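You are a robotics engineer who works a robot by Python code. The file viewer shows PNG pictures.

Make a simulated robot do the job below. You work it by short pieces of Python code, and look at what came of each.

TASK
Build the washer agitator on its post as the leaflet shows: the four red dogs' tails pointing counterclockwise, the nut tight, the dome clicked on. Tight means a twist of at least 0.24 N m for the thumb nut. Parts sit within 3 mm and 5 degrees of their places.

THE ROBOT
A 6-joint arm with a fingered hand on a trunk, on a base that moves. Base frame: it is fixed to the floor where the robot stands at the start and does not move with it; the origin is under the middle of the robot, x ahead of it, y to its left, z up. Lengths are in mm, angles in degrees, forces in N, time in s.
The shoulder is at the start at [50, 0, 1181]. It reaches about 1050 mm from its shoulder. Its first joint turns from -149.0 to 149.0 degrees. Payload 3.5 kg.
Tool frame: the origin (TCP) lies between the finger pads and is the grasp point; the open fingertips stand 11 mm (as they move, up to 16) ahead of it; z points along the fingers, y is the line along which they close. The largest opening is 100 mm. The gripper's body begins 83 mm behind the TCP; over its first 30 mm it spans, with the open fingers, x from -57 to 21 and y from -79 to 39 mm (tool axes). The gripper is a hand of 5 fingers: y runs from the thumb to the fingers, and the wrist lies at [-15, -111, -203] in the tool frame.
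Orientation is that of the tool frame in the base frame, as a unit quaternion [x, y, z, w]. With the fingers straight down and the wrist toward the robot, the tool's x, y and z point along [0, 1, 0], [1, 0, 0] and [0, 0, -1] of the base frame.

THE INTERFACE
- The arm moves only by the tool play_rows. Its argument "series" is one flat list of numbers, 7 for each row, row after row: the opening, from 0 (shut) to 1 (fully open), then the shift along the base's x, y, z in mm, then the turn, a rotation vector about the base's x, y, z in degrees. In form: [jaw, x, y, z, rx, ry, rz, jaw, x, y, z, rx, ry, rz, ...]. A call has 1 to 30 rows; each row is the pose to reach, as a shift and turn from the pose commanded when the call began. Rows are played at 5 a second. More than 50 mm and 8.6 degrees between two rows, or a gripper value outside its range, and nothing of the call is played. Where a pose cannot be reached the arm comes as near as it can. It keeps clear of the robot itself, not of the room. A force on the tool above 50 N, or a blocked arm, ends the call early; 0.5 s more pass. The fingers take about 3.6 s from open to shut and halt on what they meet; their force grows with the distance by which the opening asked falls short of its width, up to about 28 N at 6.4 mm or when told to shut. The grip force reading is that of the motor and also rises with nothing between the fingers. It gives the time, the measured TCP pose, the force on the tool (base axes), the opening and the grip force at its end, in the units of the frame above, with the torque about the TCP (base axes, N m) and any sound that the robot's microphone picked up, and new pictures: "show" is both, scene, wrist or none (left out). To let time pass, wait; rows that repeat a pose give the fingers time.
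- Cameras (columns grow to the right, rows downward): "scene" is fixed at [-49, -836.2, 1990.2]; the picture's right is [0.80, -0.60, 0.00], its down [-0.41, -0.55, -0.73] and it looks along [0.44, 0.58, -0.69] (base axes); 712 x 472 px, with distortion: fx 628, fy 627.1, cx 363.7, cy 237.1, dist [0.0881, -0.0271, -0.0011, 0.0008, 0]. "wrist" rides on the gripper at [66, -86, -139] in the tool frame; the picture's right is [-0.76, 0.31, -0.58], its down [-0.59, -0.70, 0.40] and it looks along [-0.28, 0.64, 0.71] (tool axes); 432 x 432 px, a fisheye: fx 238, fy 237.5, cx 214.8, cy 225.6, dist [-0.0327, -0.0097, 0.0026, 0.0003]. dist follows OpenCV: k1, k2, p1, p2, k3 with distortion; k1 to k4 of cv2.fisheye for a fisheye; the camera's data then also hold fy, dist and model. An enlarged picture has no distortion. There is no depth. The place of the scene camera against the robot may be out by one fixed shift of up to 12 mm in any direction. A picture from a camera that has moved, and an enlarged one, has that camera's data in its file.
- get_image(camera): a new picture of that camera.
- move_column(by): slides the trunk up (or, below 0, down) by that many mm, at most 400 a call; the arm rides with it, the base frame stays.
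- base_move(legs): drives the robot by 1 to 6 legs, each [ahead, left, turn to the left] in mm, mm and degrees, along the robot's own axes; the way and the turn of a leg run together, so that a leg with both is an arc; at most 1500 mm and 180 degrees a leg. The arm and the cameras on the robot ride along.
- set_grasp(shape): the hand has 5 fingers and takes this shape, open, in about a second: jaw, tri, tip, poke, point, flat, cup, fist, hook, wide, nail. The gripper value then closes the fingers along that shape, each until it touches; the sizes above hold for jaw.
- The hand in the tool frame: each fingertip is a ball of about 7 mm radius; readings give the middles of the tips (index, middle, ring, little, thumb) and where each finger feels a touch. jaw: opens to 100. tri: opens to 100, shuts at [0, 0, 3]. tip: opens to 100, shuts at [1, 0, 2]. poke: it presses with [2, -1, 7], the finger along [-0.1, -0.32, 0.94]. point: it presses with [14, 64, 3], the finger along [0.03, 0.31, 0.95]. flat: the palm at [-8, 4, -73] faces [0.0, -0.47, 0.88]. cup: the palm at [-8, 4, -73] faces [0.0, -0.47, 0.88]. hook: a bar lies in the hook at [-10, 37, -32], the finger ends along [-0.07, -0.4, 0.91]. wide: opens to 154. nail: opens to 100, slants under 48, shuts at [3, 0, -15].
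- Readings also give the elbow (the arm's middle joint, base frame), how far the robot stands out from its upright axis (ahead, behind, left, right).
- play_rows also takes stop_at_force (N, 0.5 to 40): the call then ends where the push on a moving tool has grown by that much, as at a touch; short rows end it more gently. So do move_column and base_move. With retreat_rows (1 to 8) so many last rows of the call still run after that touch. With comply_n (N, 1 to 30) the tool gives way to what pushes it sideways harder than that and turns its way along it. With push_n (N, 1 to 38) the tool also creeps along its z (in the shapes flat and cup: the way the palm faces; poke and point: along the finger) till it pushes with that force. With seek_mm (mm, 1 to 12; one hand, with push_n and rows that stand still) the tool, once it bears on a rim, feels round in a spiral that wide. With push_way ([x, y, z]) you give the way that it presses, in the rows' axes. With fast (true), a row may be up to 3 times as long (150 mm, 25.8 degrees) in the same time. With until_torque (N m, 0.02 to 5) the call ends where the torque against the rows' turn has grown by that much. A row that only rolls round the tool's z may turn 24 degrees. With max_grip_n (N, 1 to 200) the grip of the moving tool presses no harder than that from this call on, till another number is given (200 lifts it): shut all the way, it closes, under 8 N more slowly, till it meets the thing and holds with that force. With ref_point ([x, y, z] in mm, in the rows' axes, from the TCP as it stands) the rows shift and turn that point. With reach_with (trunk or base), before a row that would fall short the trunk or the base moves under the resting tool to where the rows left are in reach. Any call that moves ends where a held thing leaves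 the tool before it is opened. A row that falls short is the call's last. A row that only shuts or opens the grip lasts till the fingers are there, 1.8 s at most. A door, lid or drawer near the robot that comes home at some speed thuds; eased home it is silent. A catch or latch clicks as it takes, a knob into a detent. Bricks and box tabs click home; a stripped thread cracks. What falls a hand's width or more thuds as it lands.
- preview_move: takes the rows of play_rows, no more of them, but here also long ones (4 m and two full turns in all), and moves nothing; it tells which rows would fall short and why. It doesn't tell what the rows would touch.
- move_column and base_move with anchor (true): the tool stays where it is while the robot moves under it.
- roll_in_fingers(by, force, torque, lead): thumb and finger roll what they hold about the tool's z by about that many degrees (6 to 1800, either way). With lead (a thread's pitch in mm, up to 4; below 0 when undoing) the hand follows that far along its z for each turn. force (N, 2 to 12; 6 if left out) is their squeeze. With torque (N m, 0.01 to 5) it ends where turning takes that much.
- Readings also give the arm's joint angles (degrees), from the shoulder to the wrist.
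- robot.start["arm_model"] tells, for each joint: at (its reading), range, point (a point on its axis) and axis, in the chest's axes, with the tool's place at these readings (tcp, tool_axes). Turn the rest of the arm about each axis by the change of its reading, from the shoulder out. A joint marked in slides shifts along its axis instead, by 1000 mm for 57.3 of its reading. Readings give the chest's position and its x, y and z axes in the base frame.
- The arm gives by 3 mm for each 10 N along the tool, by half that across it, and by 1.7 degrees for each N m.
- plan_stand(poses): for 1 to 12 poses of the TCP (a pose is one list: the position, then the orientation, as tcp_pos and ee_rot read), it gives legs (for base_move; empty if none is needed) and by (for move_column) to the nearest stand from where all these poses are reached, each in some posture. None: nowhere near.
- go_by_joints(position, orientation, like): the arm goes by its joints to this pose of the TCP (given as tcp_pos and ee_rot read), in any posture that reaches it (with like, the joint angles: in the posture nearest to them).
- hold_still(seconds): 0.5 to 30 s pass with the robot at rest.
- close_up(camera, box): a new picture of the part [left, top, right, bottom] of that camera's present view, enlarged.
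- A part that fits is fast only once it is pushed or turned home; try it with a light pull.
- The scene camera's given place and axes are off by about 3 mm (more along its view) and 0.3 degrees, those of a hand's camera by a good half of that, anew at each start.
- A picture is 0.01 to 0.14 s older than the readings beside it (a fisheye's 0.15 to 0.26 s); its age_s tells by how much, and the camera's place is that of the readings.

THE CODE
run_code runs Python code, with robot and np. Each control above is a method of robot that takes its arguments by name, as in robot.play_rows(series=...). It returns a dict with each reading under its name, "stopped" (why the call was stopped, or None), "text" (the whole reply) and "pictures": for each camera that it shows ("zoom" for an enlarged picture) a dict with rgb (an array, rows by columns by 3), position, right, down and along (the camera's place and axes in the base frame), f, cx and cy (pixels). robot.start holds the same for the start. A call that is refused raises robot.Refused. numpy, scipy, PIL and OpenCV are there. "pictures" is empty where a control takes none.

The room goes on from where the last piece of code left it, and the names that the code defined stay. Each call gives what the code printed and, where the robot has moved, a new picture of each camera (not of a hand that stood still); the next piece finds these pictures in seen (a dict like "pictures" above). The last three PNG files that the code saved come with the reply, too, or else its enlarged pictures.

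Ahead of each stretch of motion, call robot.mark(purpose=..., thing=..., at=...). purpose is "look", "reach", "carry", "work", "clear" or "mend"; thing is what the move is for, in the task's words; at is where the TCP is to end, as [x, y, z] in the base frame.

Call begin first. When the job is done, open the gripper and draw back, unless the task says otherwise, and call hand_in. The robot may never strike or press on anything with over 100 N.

Request:
begin()

```text
The code runs in /workdir/runs/start0.
t: 0.0
tcp_pos: [351.4, -516.4, 1143.2]
ee_rot: [0.707, 0.707, 0.0, 0.0]
ft_force: [0.1, -0.4, 0.0]
torque: [0.01, -0.01, -0.02]
width: 99.9
grasp_force: 0.0
shape: jaw
fingertips: [[5.2, 55.5, -0.4], [-11.0, 57.1, 3.4], [-28.2, 57.3, -0.1], [-43.2, 53.2, -21.9], [0.3, -58.5, 2.7]]
joint angles: [70.0, 106.3, 0.0, 6.2, 34.4, -91.6, -64.5]
elbow: [208.3, -438.1, 1317.8]
trunk travel left (down, up): [-676.0, 34.0]
robot x, y, heading: [-3.1, 0.4, -0.1]
stands out: [423.0, 310.0, 310.0, 581.0]
chest position: [-1.6, -1.4, 1180.6]
chest axes: [[1.0, 0.0, 0.0014], [0.0, 1.0, 0.0005], [-0.0014, -0.0005, 1.0]]
at 0 s; pictures: scene, wrist
```

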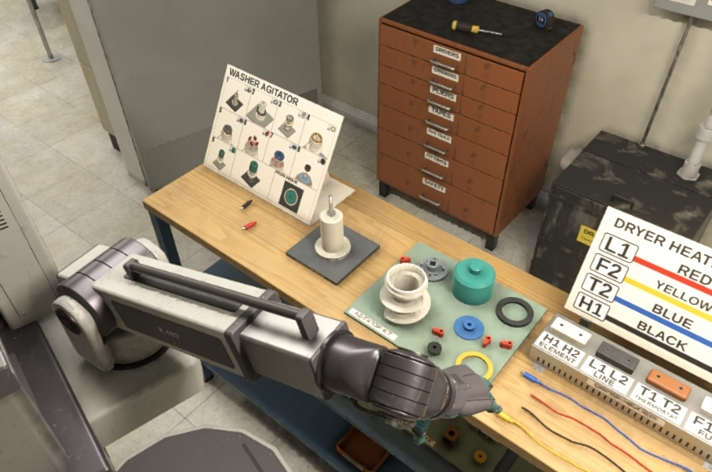

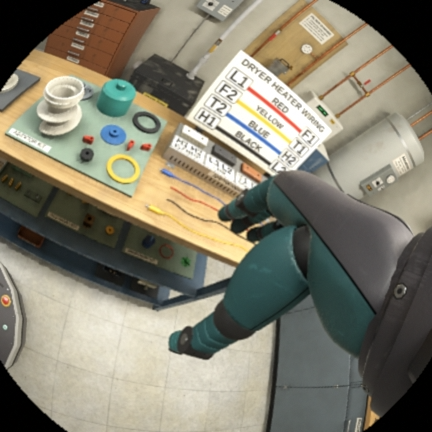

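```python
from PIL import Image
import json
print({k:(v if k not in('pictures','text') else None) for k,v in robot.start.items()})
def zoom(cam,box,name=None):
    r=robot.close_up(camera=cam,box=box)
    p=r['pictures']['zoom']
    if name: Image.fromarray(p['rgb']).save(name)
    return p
z1=zoom('scene',[195,55,355,230],'leaf.png')
print({k:(v if k!='rgb' else v.shape) for k,v in z1.items()})
z2=zoom('scene',[340,235,550,385],'parts.png')
z3=zoom('scene',[280,185,390,290],'post.png')
```

```text
{'stopped': None, 'text': None, 't': 0.0, 'tcp_pos': [351.4, -516.4, 1143.2], 'ee_rot': [0.707, 0.707, 0.0, 0.0], 'ft_force': [0.1, -0.4, 0.0], 'torque': [0.01, -0.01, -0.02], 'width': 99.9, 'grasp_force': 0.0, 'shape': 'jaw', 'fingertips': [[5.2, 55.5, -0.4], [-11.0, 57.1, 3.4], [-28.2, 57.3, -0.1], [-43.2, 53.2, -21.9], [0.3, -58.5, 2.7]], 'joint angles': [70.0, 106.3, 0.0, 6.2, 34.4, -91.6, -64.5], 'elbow': [208.3, -438.1, 1317.8], 'trunk travel left (down, up)': [-676.0, 34.0], 'robot x, y, heading': [-3.1, 0.4, -0.1], 'stands out': [423.0, 310.0, 310.0, 581.0], 'chest position': [-1.6, -1.4, 1180.6], 'chest axes': [[1.0, 0.0, 0.0014], [0.0, 1.0, 0.0005], [-0.0014, -0.0005, 1.0]], 'pictures': None, 'arm_model': {'at': [70.05, 106.32, 0.0, 6.2, 34.43, -91.57, -64.48], 'range': [[-147.0, 147.0], [38.0, 138.0], [0.0, 0.0], [0.0, 19.0], [-164.0, 164.0], [-115.0, 115.0], [-172.0, 172.0]], 'point': [[51.4, 0.5, -129.8], [51.6, 0.6, 0.2], [169.6, -324.1, 101.4], [211.7, -439.7, 137.4], [211.7, -439.7, 137.4], [244.5, -529.9, 165.5], [283.5, -530.0, 113.5]], 'axis': [[-0.0014, -0.0005, -1.0], [-0.94, -0.3412, 0.0015], [0.0, 0.0, 0.0], [0.3279, -0.902, 0.281], [0.3279, -0.902, 0.281], [-0.7218, -0.431, -0.5415], [0.6003, -0.0006, -0.7998]], 'slides': [False, False, False, True, False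, False, False], 'tcp': [355.3, -515.1, -37.7], 'tool_axes': [[0.0001, 1.0, -0.0006], [1.0, -0.0001, -0.0019], [-0.0019, -0.0006, -1.0]]}}
{'position': array([ -49. , -836.2, 1990.2]), 'right': array([ 0.7988, -0.6016,  0.    ]), 'down': array([-0.4128, -0.548 , -0.7275]), 'along': array([ 0.4377,  0.5811, -0.6861]), 'f': 1713.7, 'cx': 596.6, 'cy': 493.7, 'age_s': 0.092, 'rgb': (475, 712, 3)}
at 0 s; pictures: leaf.png, parts.png, post.png
```

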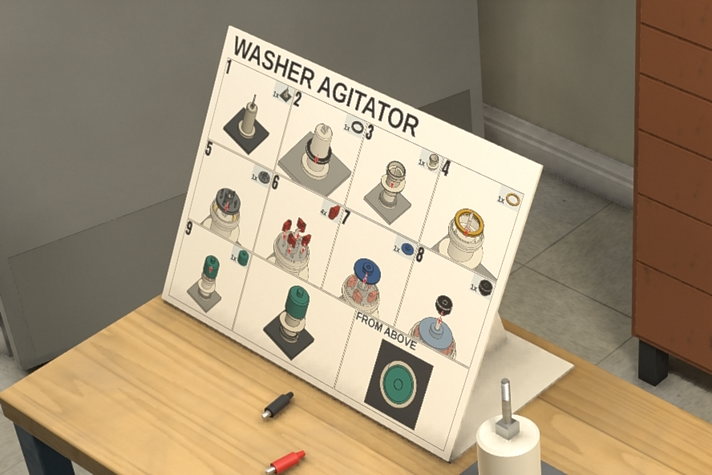

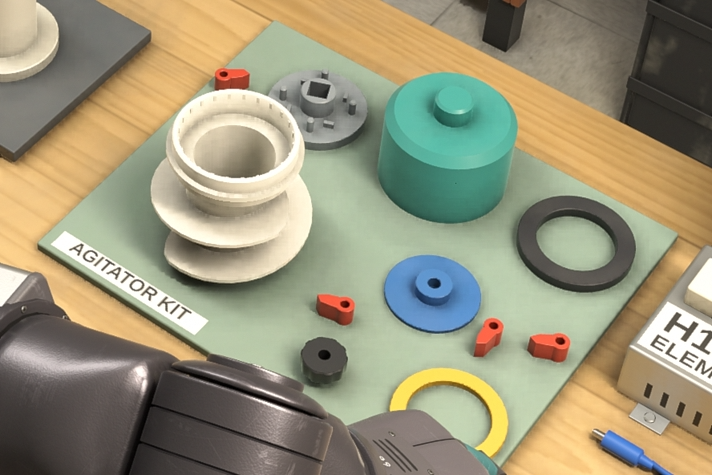

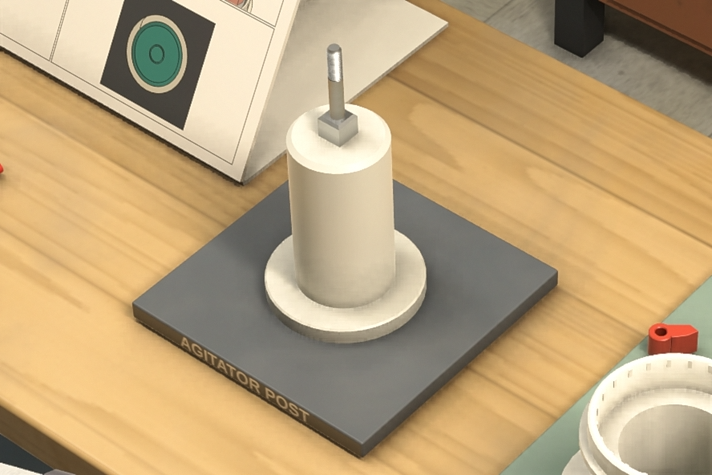

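```python
def zs(cam,box,name,scale=2):
    p=zoom(cam,box)
    im=Image.fromarray(p['rgb']); im=im.resize((im.width*scale,im.height*scale),Image.LANCZOS); im.save(name)
    return p
a=zs('scene',[215,72,290,122],'l1.png')
b=zs('scene',[265,100,340,160],'l2.png')
c=zs('scene',[207,115,282,165],'l3.png')
```

```text
at 0 s; pictures: l1.png, l2.png, l3.png
```

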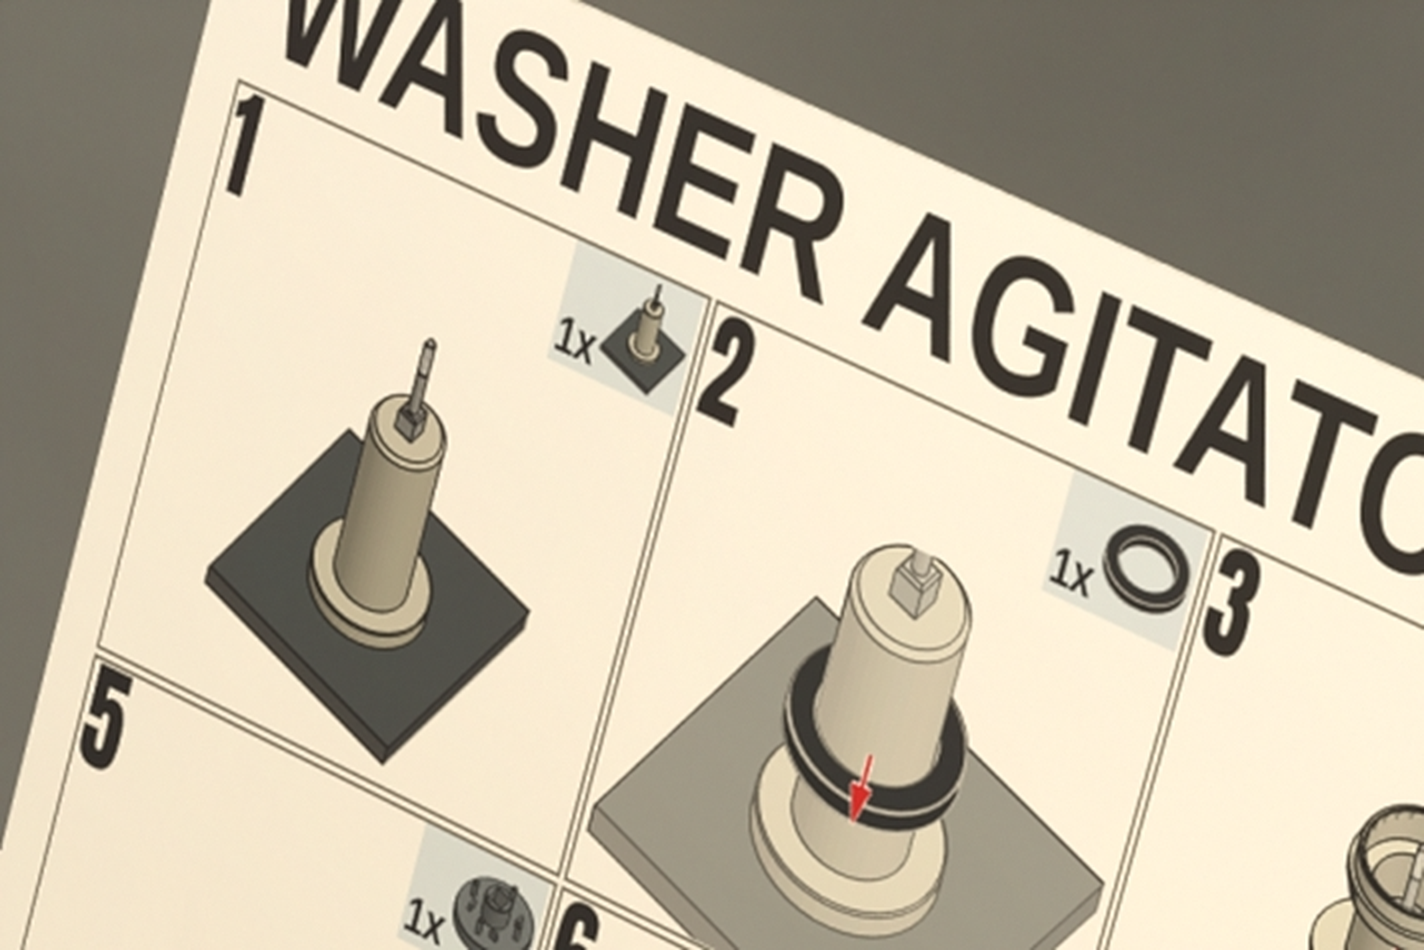

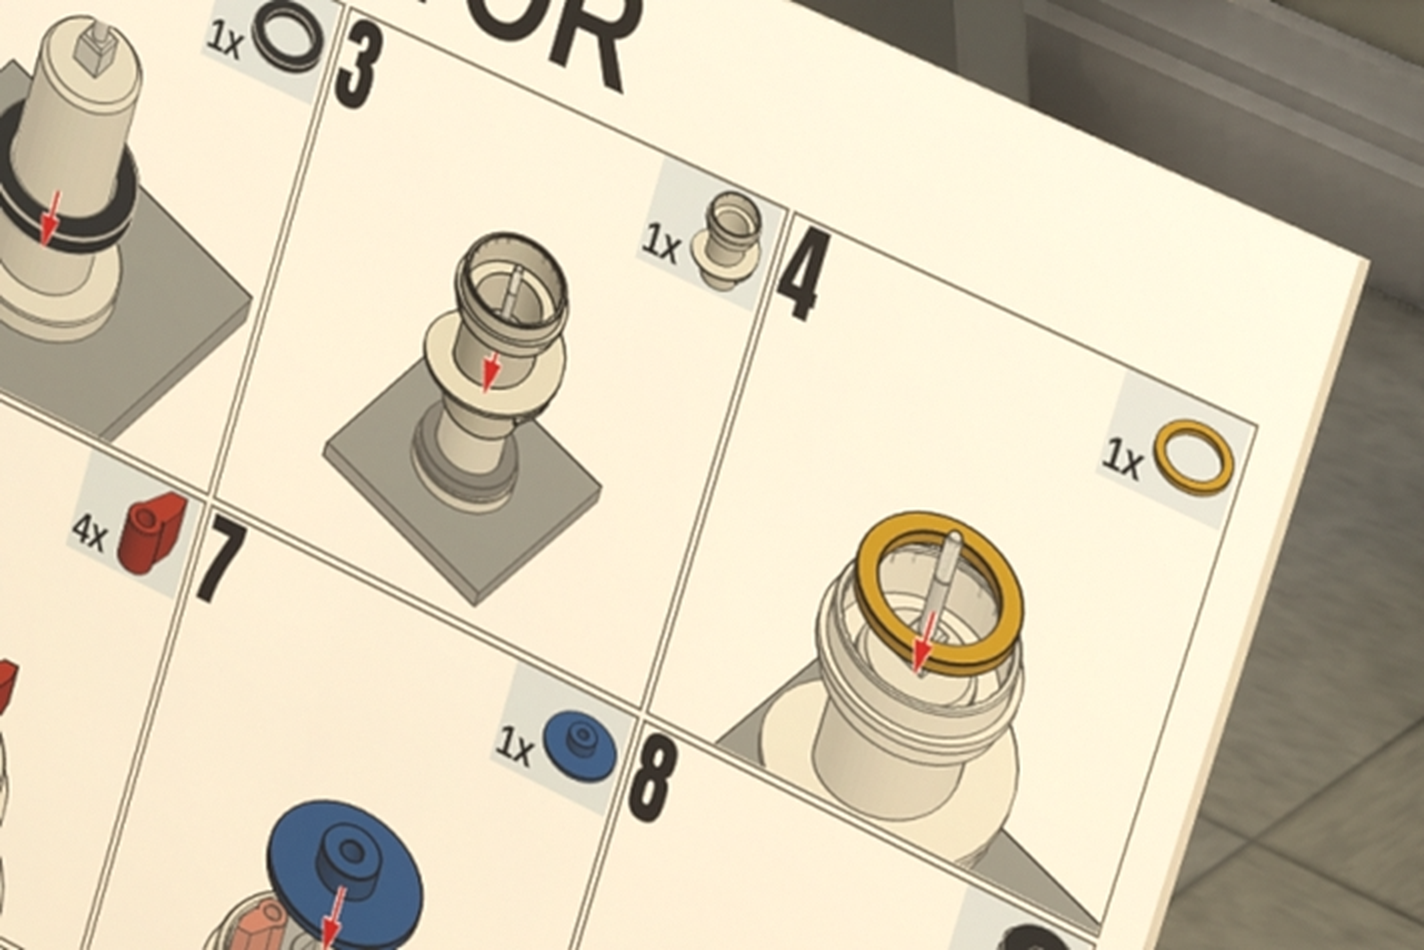

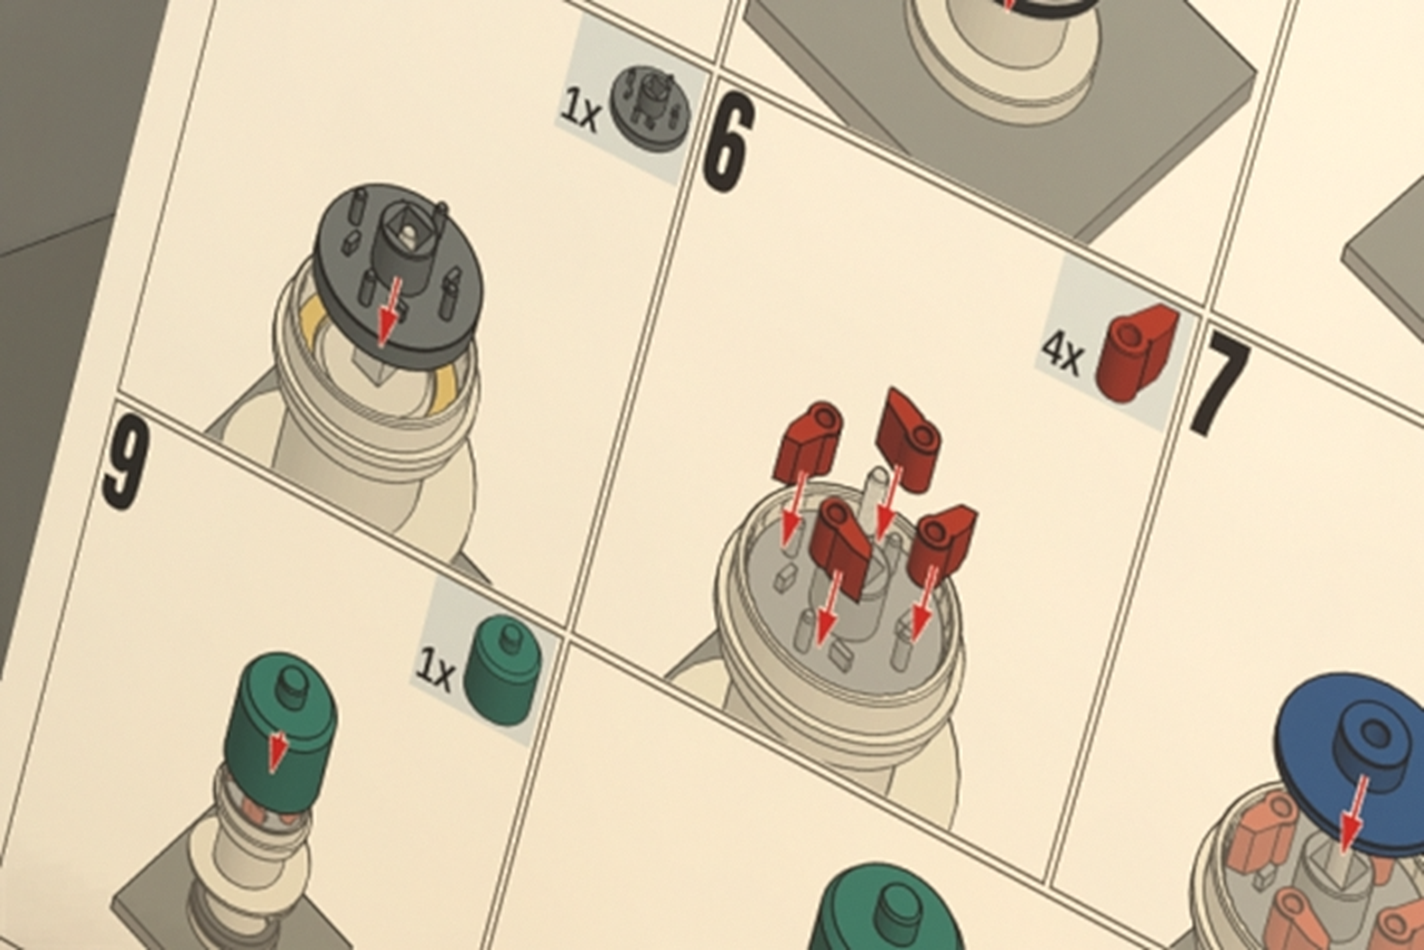

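```python
a=zs('scene',[255,140,330,190],'l1.png')
b=zs('scene',[202,145,277,195],'l2.png')
c=zs('scene',[235,125,275,160],'l3.png')
```

```text
at 0 s; pictures: l1.png, l2.png, l3.png
```

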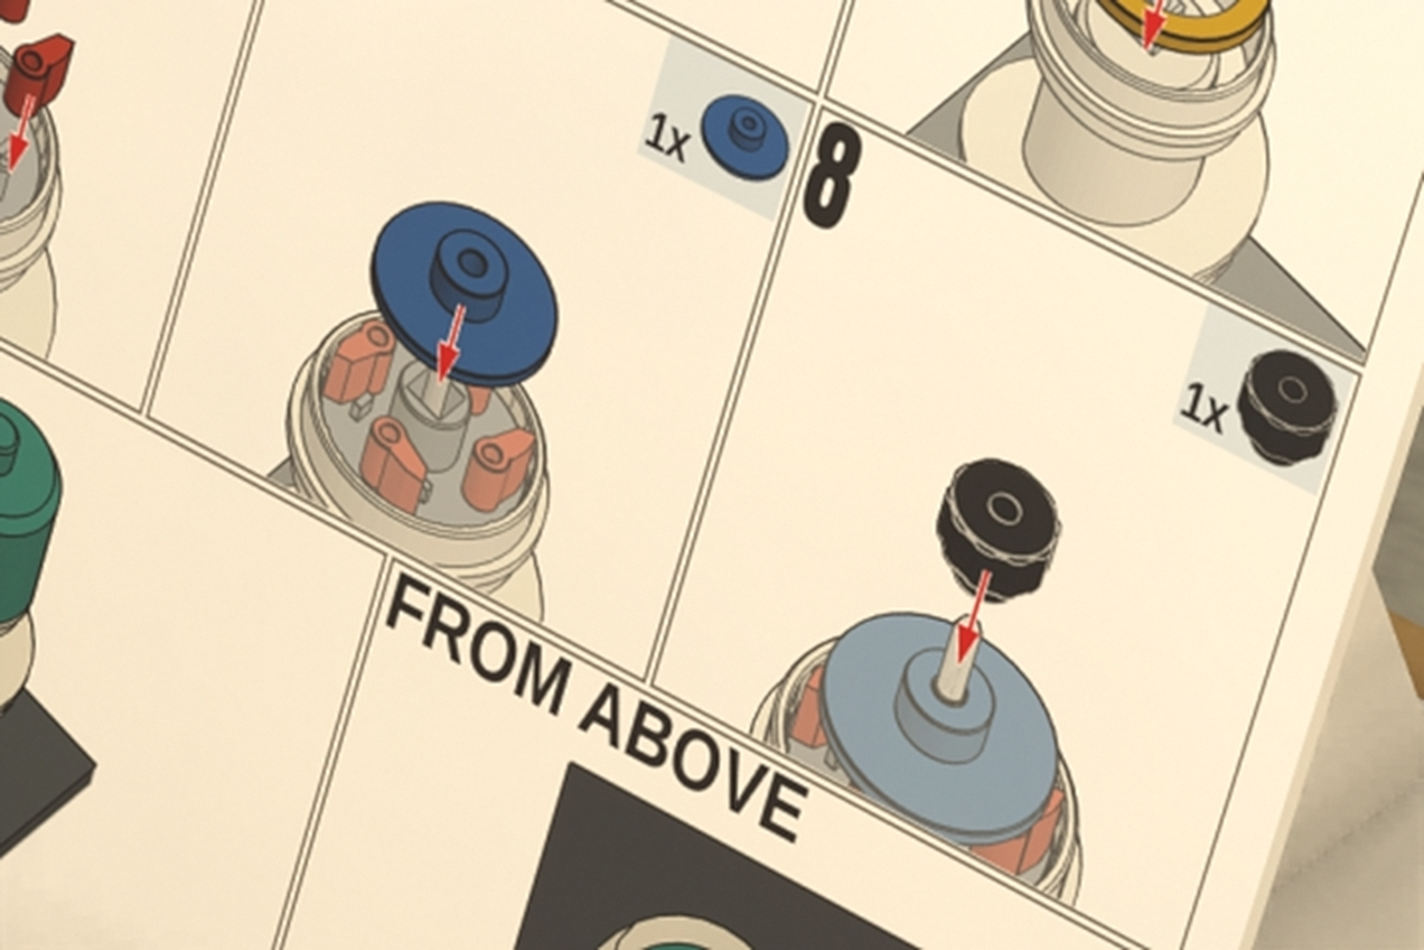

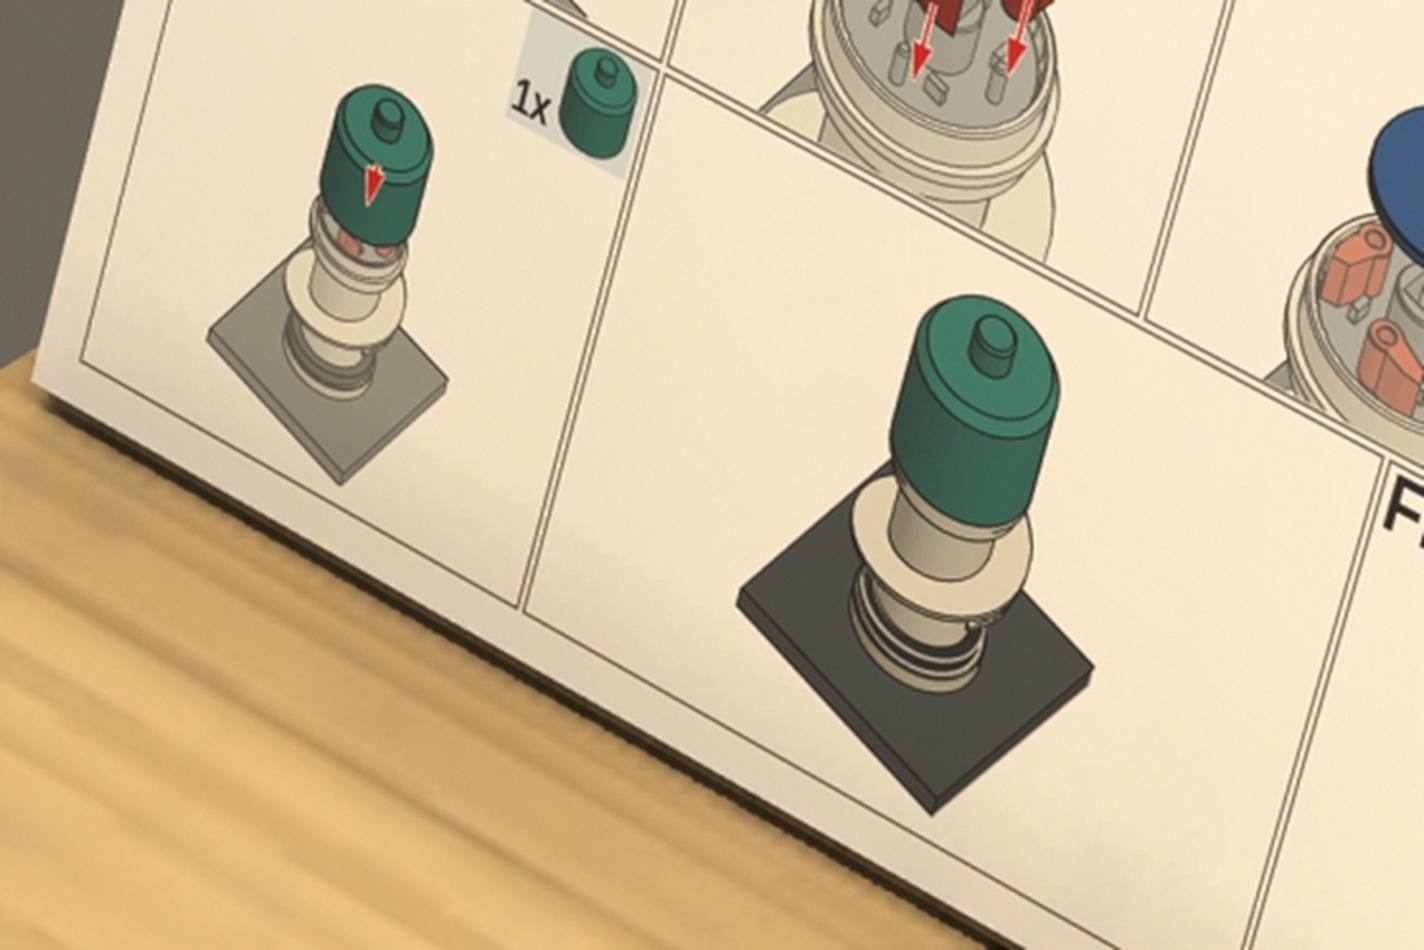

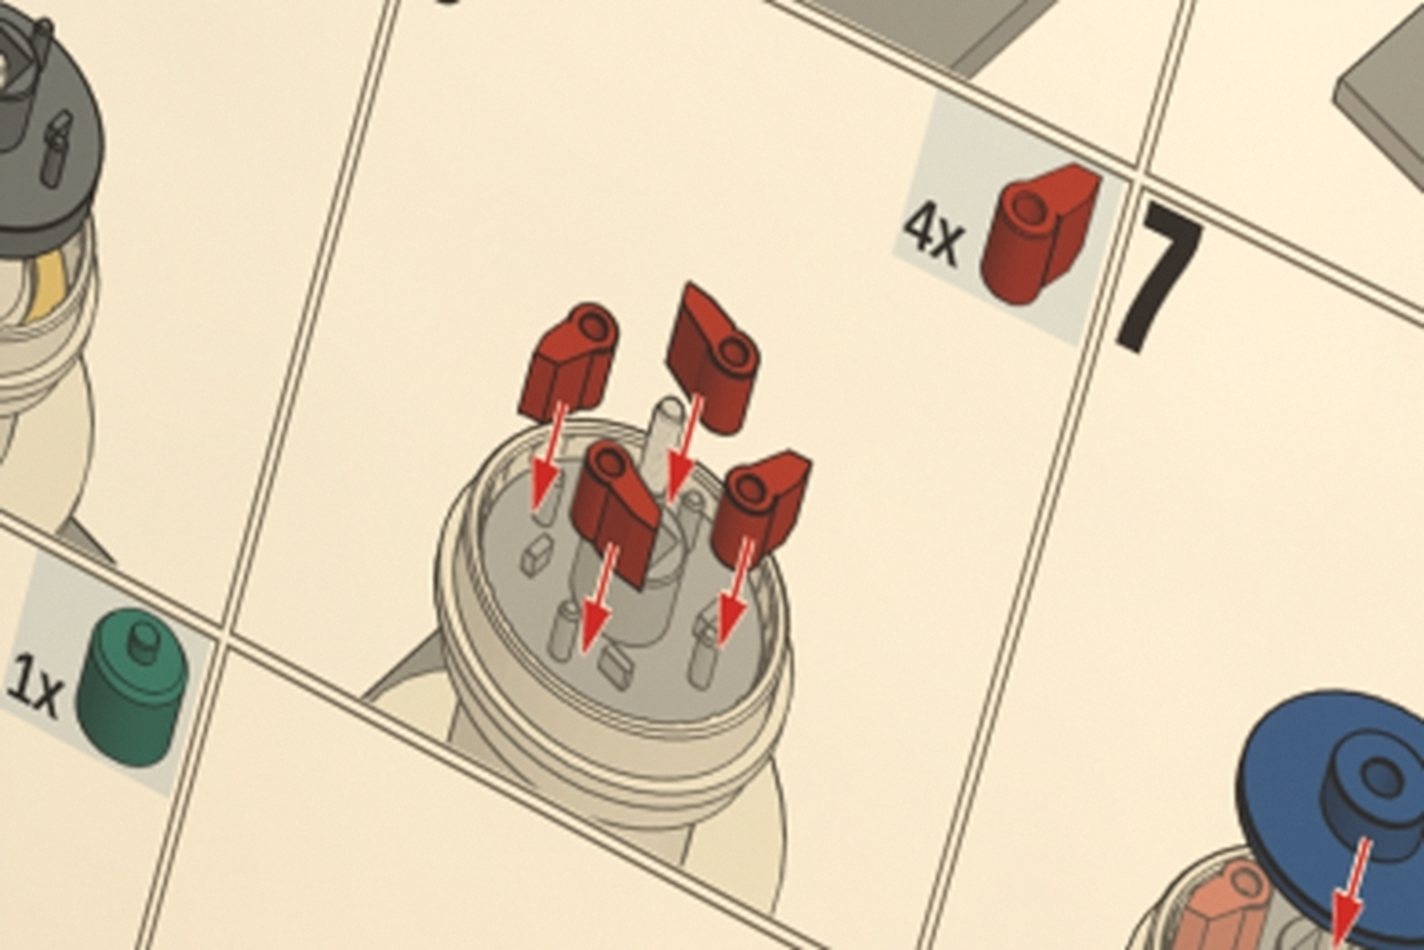

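```python
S={}
S['cam']=zs('scene',[392,245,456,288],'l1.png')
S['dogs']=zs('scene',[420,305,520,372],'l2.png')
S['aug']=zs('scene',[360,255,470,330],'l3.png')
for k in S: print(k,{kk:(v if kk!='rgb' else v.shape) for kk,v in S[k].items()})
print({kk:(v if kk!='rgb' else v.shape) for kk,v in robot.start['pictures']['wrist'].items()})
print({kk:(v if kk!='rgb' else v.shape) for kk,v in robot.start['pictures']['scene'].items()})
```

```text
cam {'position': array([ -49. , -836.2, 1990.2]), 'right': array([ 0.7988, -0.6016,  0.    ]), 'down': array([-0.4128, -0.548 , -0.7275]), 'along': array([ 0.4377,  0.5811, -0.6861]), 'f': 6924.9, 'cx': -307.8, 'cy': -86.9, 'age_s': 0.092, 'rgb': (475, 712, 3)}
dogs {'position': array([ -49. , -836.2, 1990.2]), 'right': array([ 0.7988, -0.6016,  0.    ]), 'down': array([-0.4128, -0.548 , -0.7275]), 'along': array([ 0.4377,  0.5811, -0.6861]), 'f': 4455.9, 'cx': -393.7, 'cy': -479.9, 'age_s': 0.092, 'rgb': (475, 712, 3)}
aug {'position': array([ -49. , -836.2, 1990.2]), 'right': array([ 0.7988, -0.6016,  0.    ]), 'down': array([-0.4128, -0.548 , -0.7275]), 'along': array([ 0.4377,  0.5811, -0.6861]), 'f': 3974.1, 'cx': 32.1, 'cy': -113.4, 'age_s': 0.092, 'rgb': (475, 712, 3)}
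{'position': array([ 264.8, -450.6, 1284. ]), 'right': array([ 0.3054, -0.7576,  0.5769]), 'down': array([-0.7034, -0.5879, -0.3995]), 'along': array([ 0.6418, -0.2837, -0.7124]), 'f': 238.0, 'cx': 214.8, 'cy': 225.6, 'fy': 237.5, 'dist': array([-0.0327, -0.0097,  0.0026,  0.0003]), 'model': 'fisheye', 'age_s': 0.221, 'rgb': (432, 432, 3)}
{'position': array([ -49. , -836.2, 1990.2]), 'right': array([ 0.7988, -0.6016,  0.    ]), 'down': array([-0.4128, -0.548 , -0.7275]), 'along': array([ 0.4377,  0.5811, -0.6861]), 'f': 628.0, 'cx': 363.7, 'cy': 237.1, 'fy': 627.1, 'dist': array([ 0.0881, -0.0271, -0.0011,  0.0008,  0.    ]), 'model': 'radial', 'age_s': 0.092, 'rgb': (472, 712, 3)}
at 0 s; pictures: l1.png, l2.png, l3.png
```

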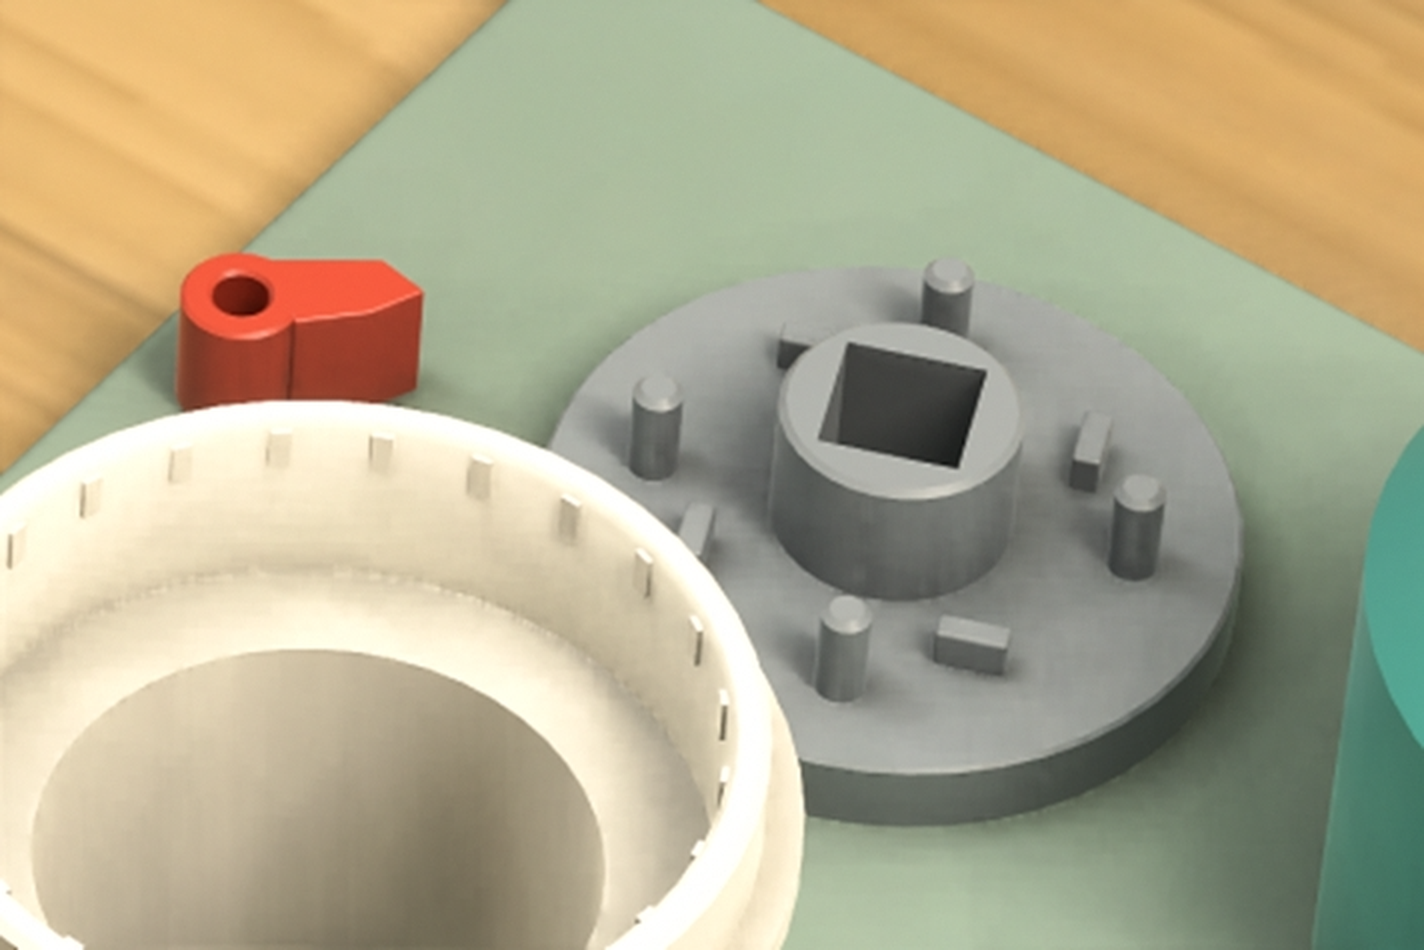

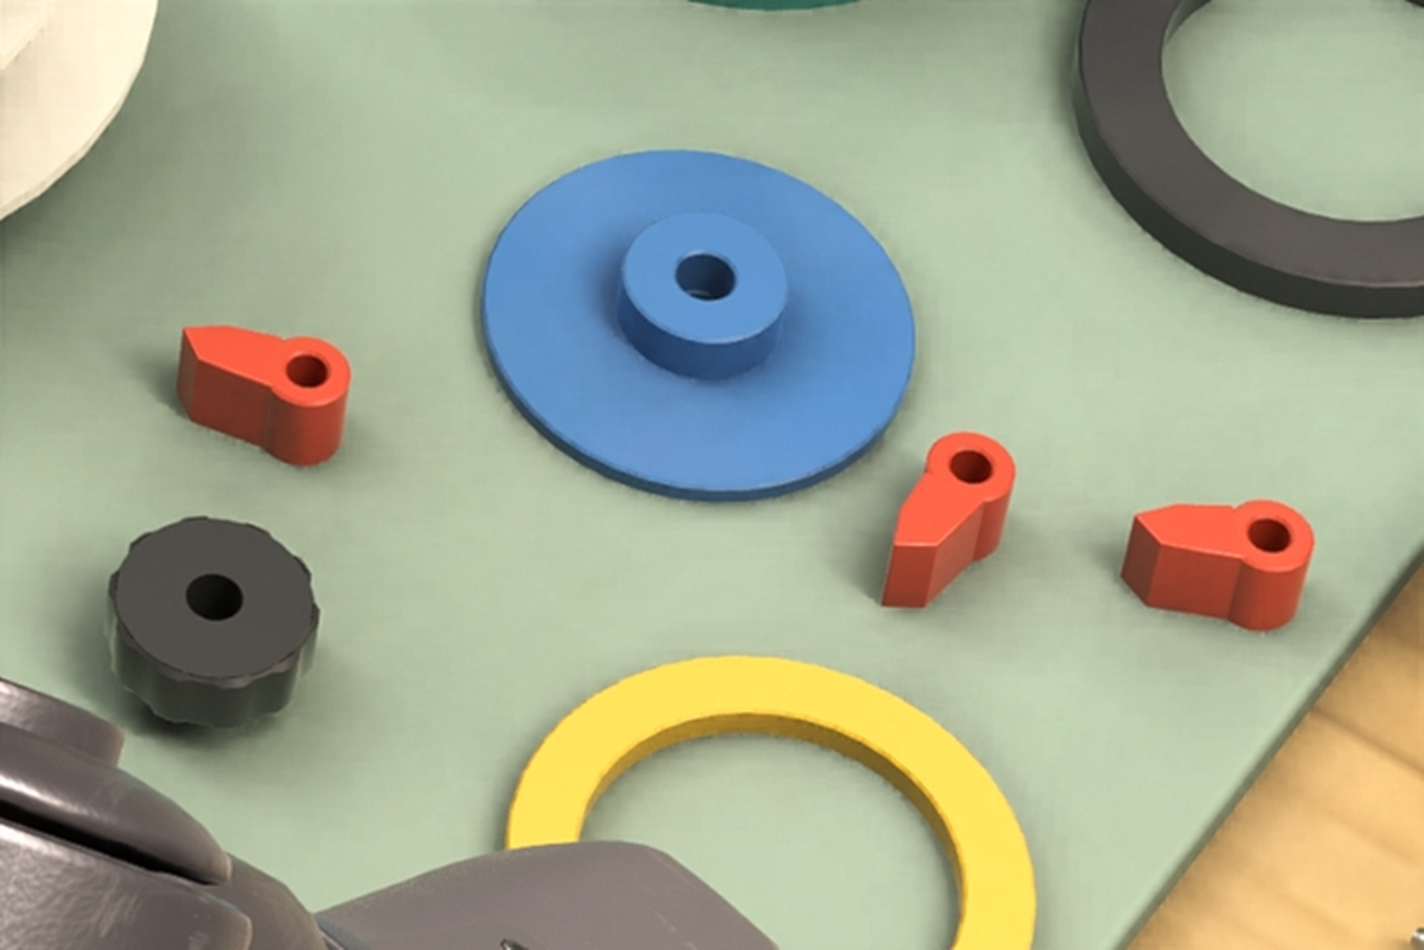

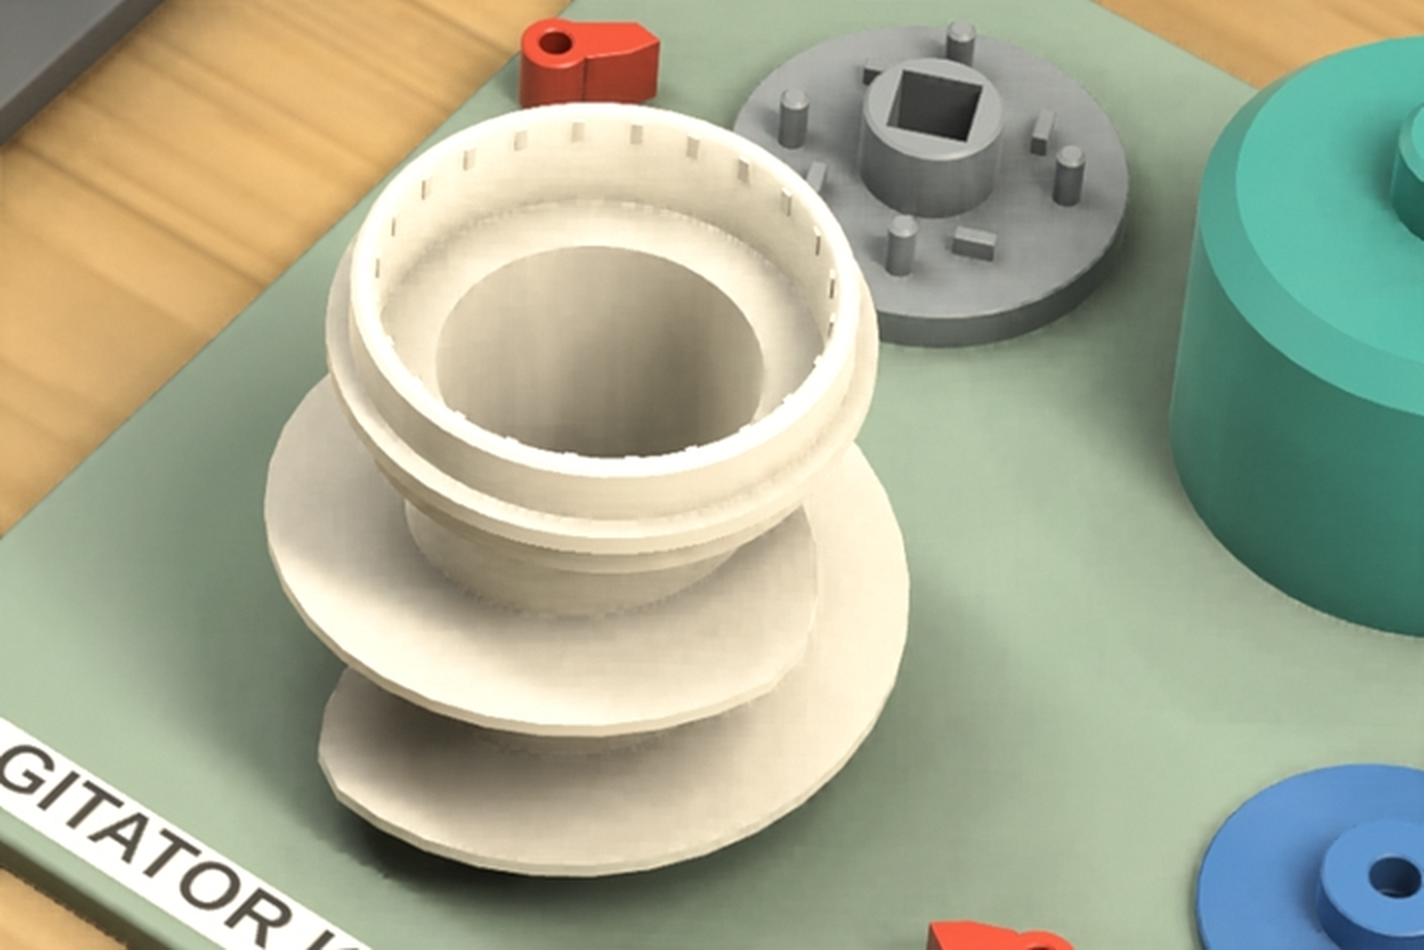

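```python
W={}
W['a']=zs('wrist',[30,60,170,200],'l1.png',3)
W['b']=zs('wrist',[70,110,160,200],'l2.png',3)
W['c']=zs('wrist',[0,50,100,150],'l3.png',3)
for k in W: print(k,{kk:(v if kk!='rgb' else v.shape) for kk,v in W[k].items()})
```

```text
a {'position': array([ 264.8, -450.6, 1284. ]), 'right': array([ 0.3054, -0.7576,  0.5769]), 'down': array([-0.7034, -0.5879, -0.3995]), 'along': array([ 0.6418, -0.2837, -0.7124]), 'f': 343.4, 'cx': 497.5, 'cy': 458.0, 'age_s': 0.221, 'rgb': (432, 432, 3)}
b {'position': array([ 264.8, -450.6, 1284. ]), 'right': array([ 0.3054, -0.7576,  0.5769]), 'down': array([-0.7034, -0.5879, -0.3995]), 'along': array([ 0.6418, -0.2837, -0.7124]), 'f': 764.0, 'cx': 612.0, 'cy': 502.9, 'age_s': 0.221, 'rgb': (432, 432, 3)}
c {'position': array([ 264.8, -450.6, 1284. ]), 'right': array([ 0.3054, -0.7576,  0.5769]), 'down': array([-0.7034, -0.5879, -0.3995]), 'along': array([ 0.6418, -0.2837, -0.7124]), 'f': 242.8, 'cx': 520.5, 'cy': 520.5, 'age_s': 0.221, 'rgb': (432, 432, 3)}
at 0 s; pictures: l1.png, l2.png, l3.png
```

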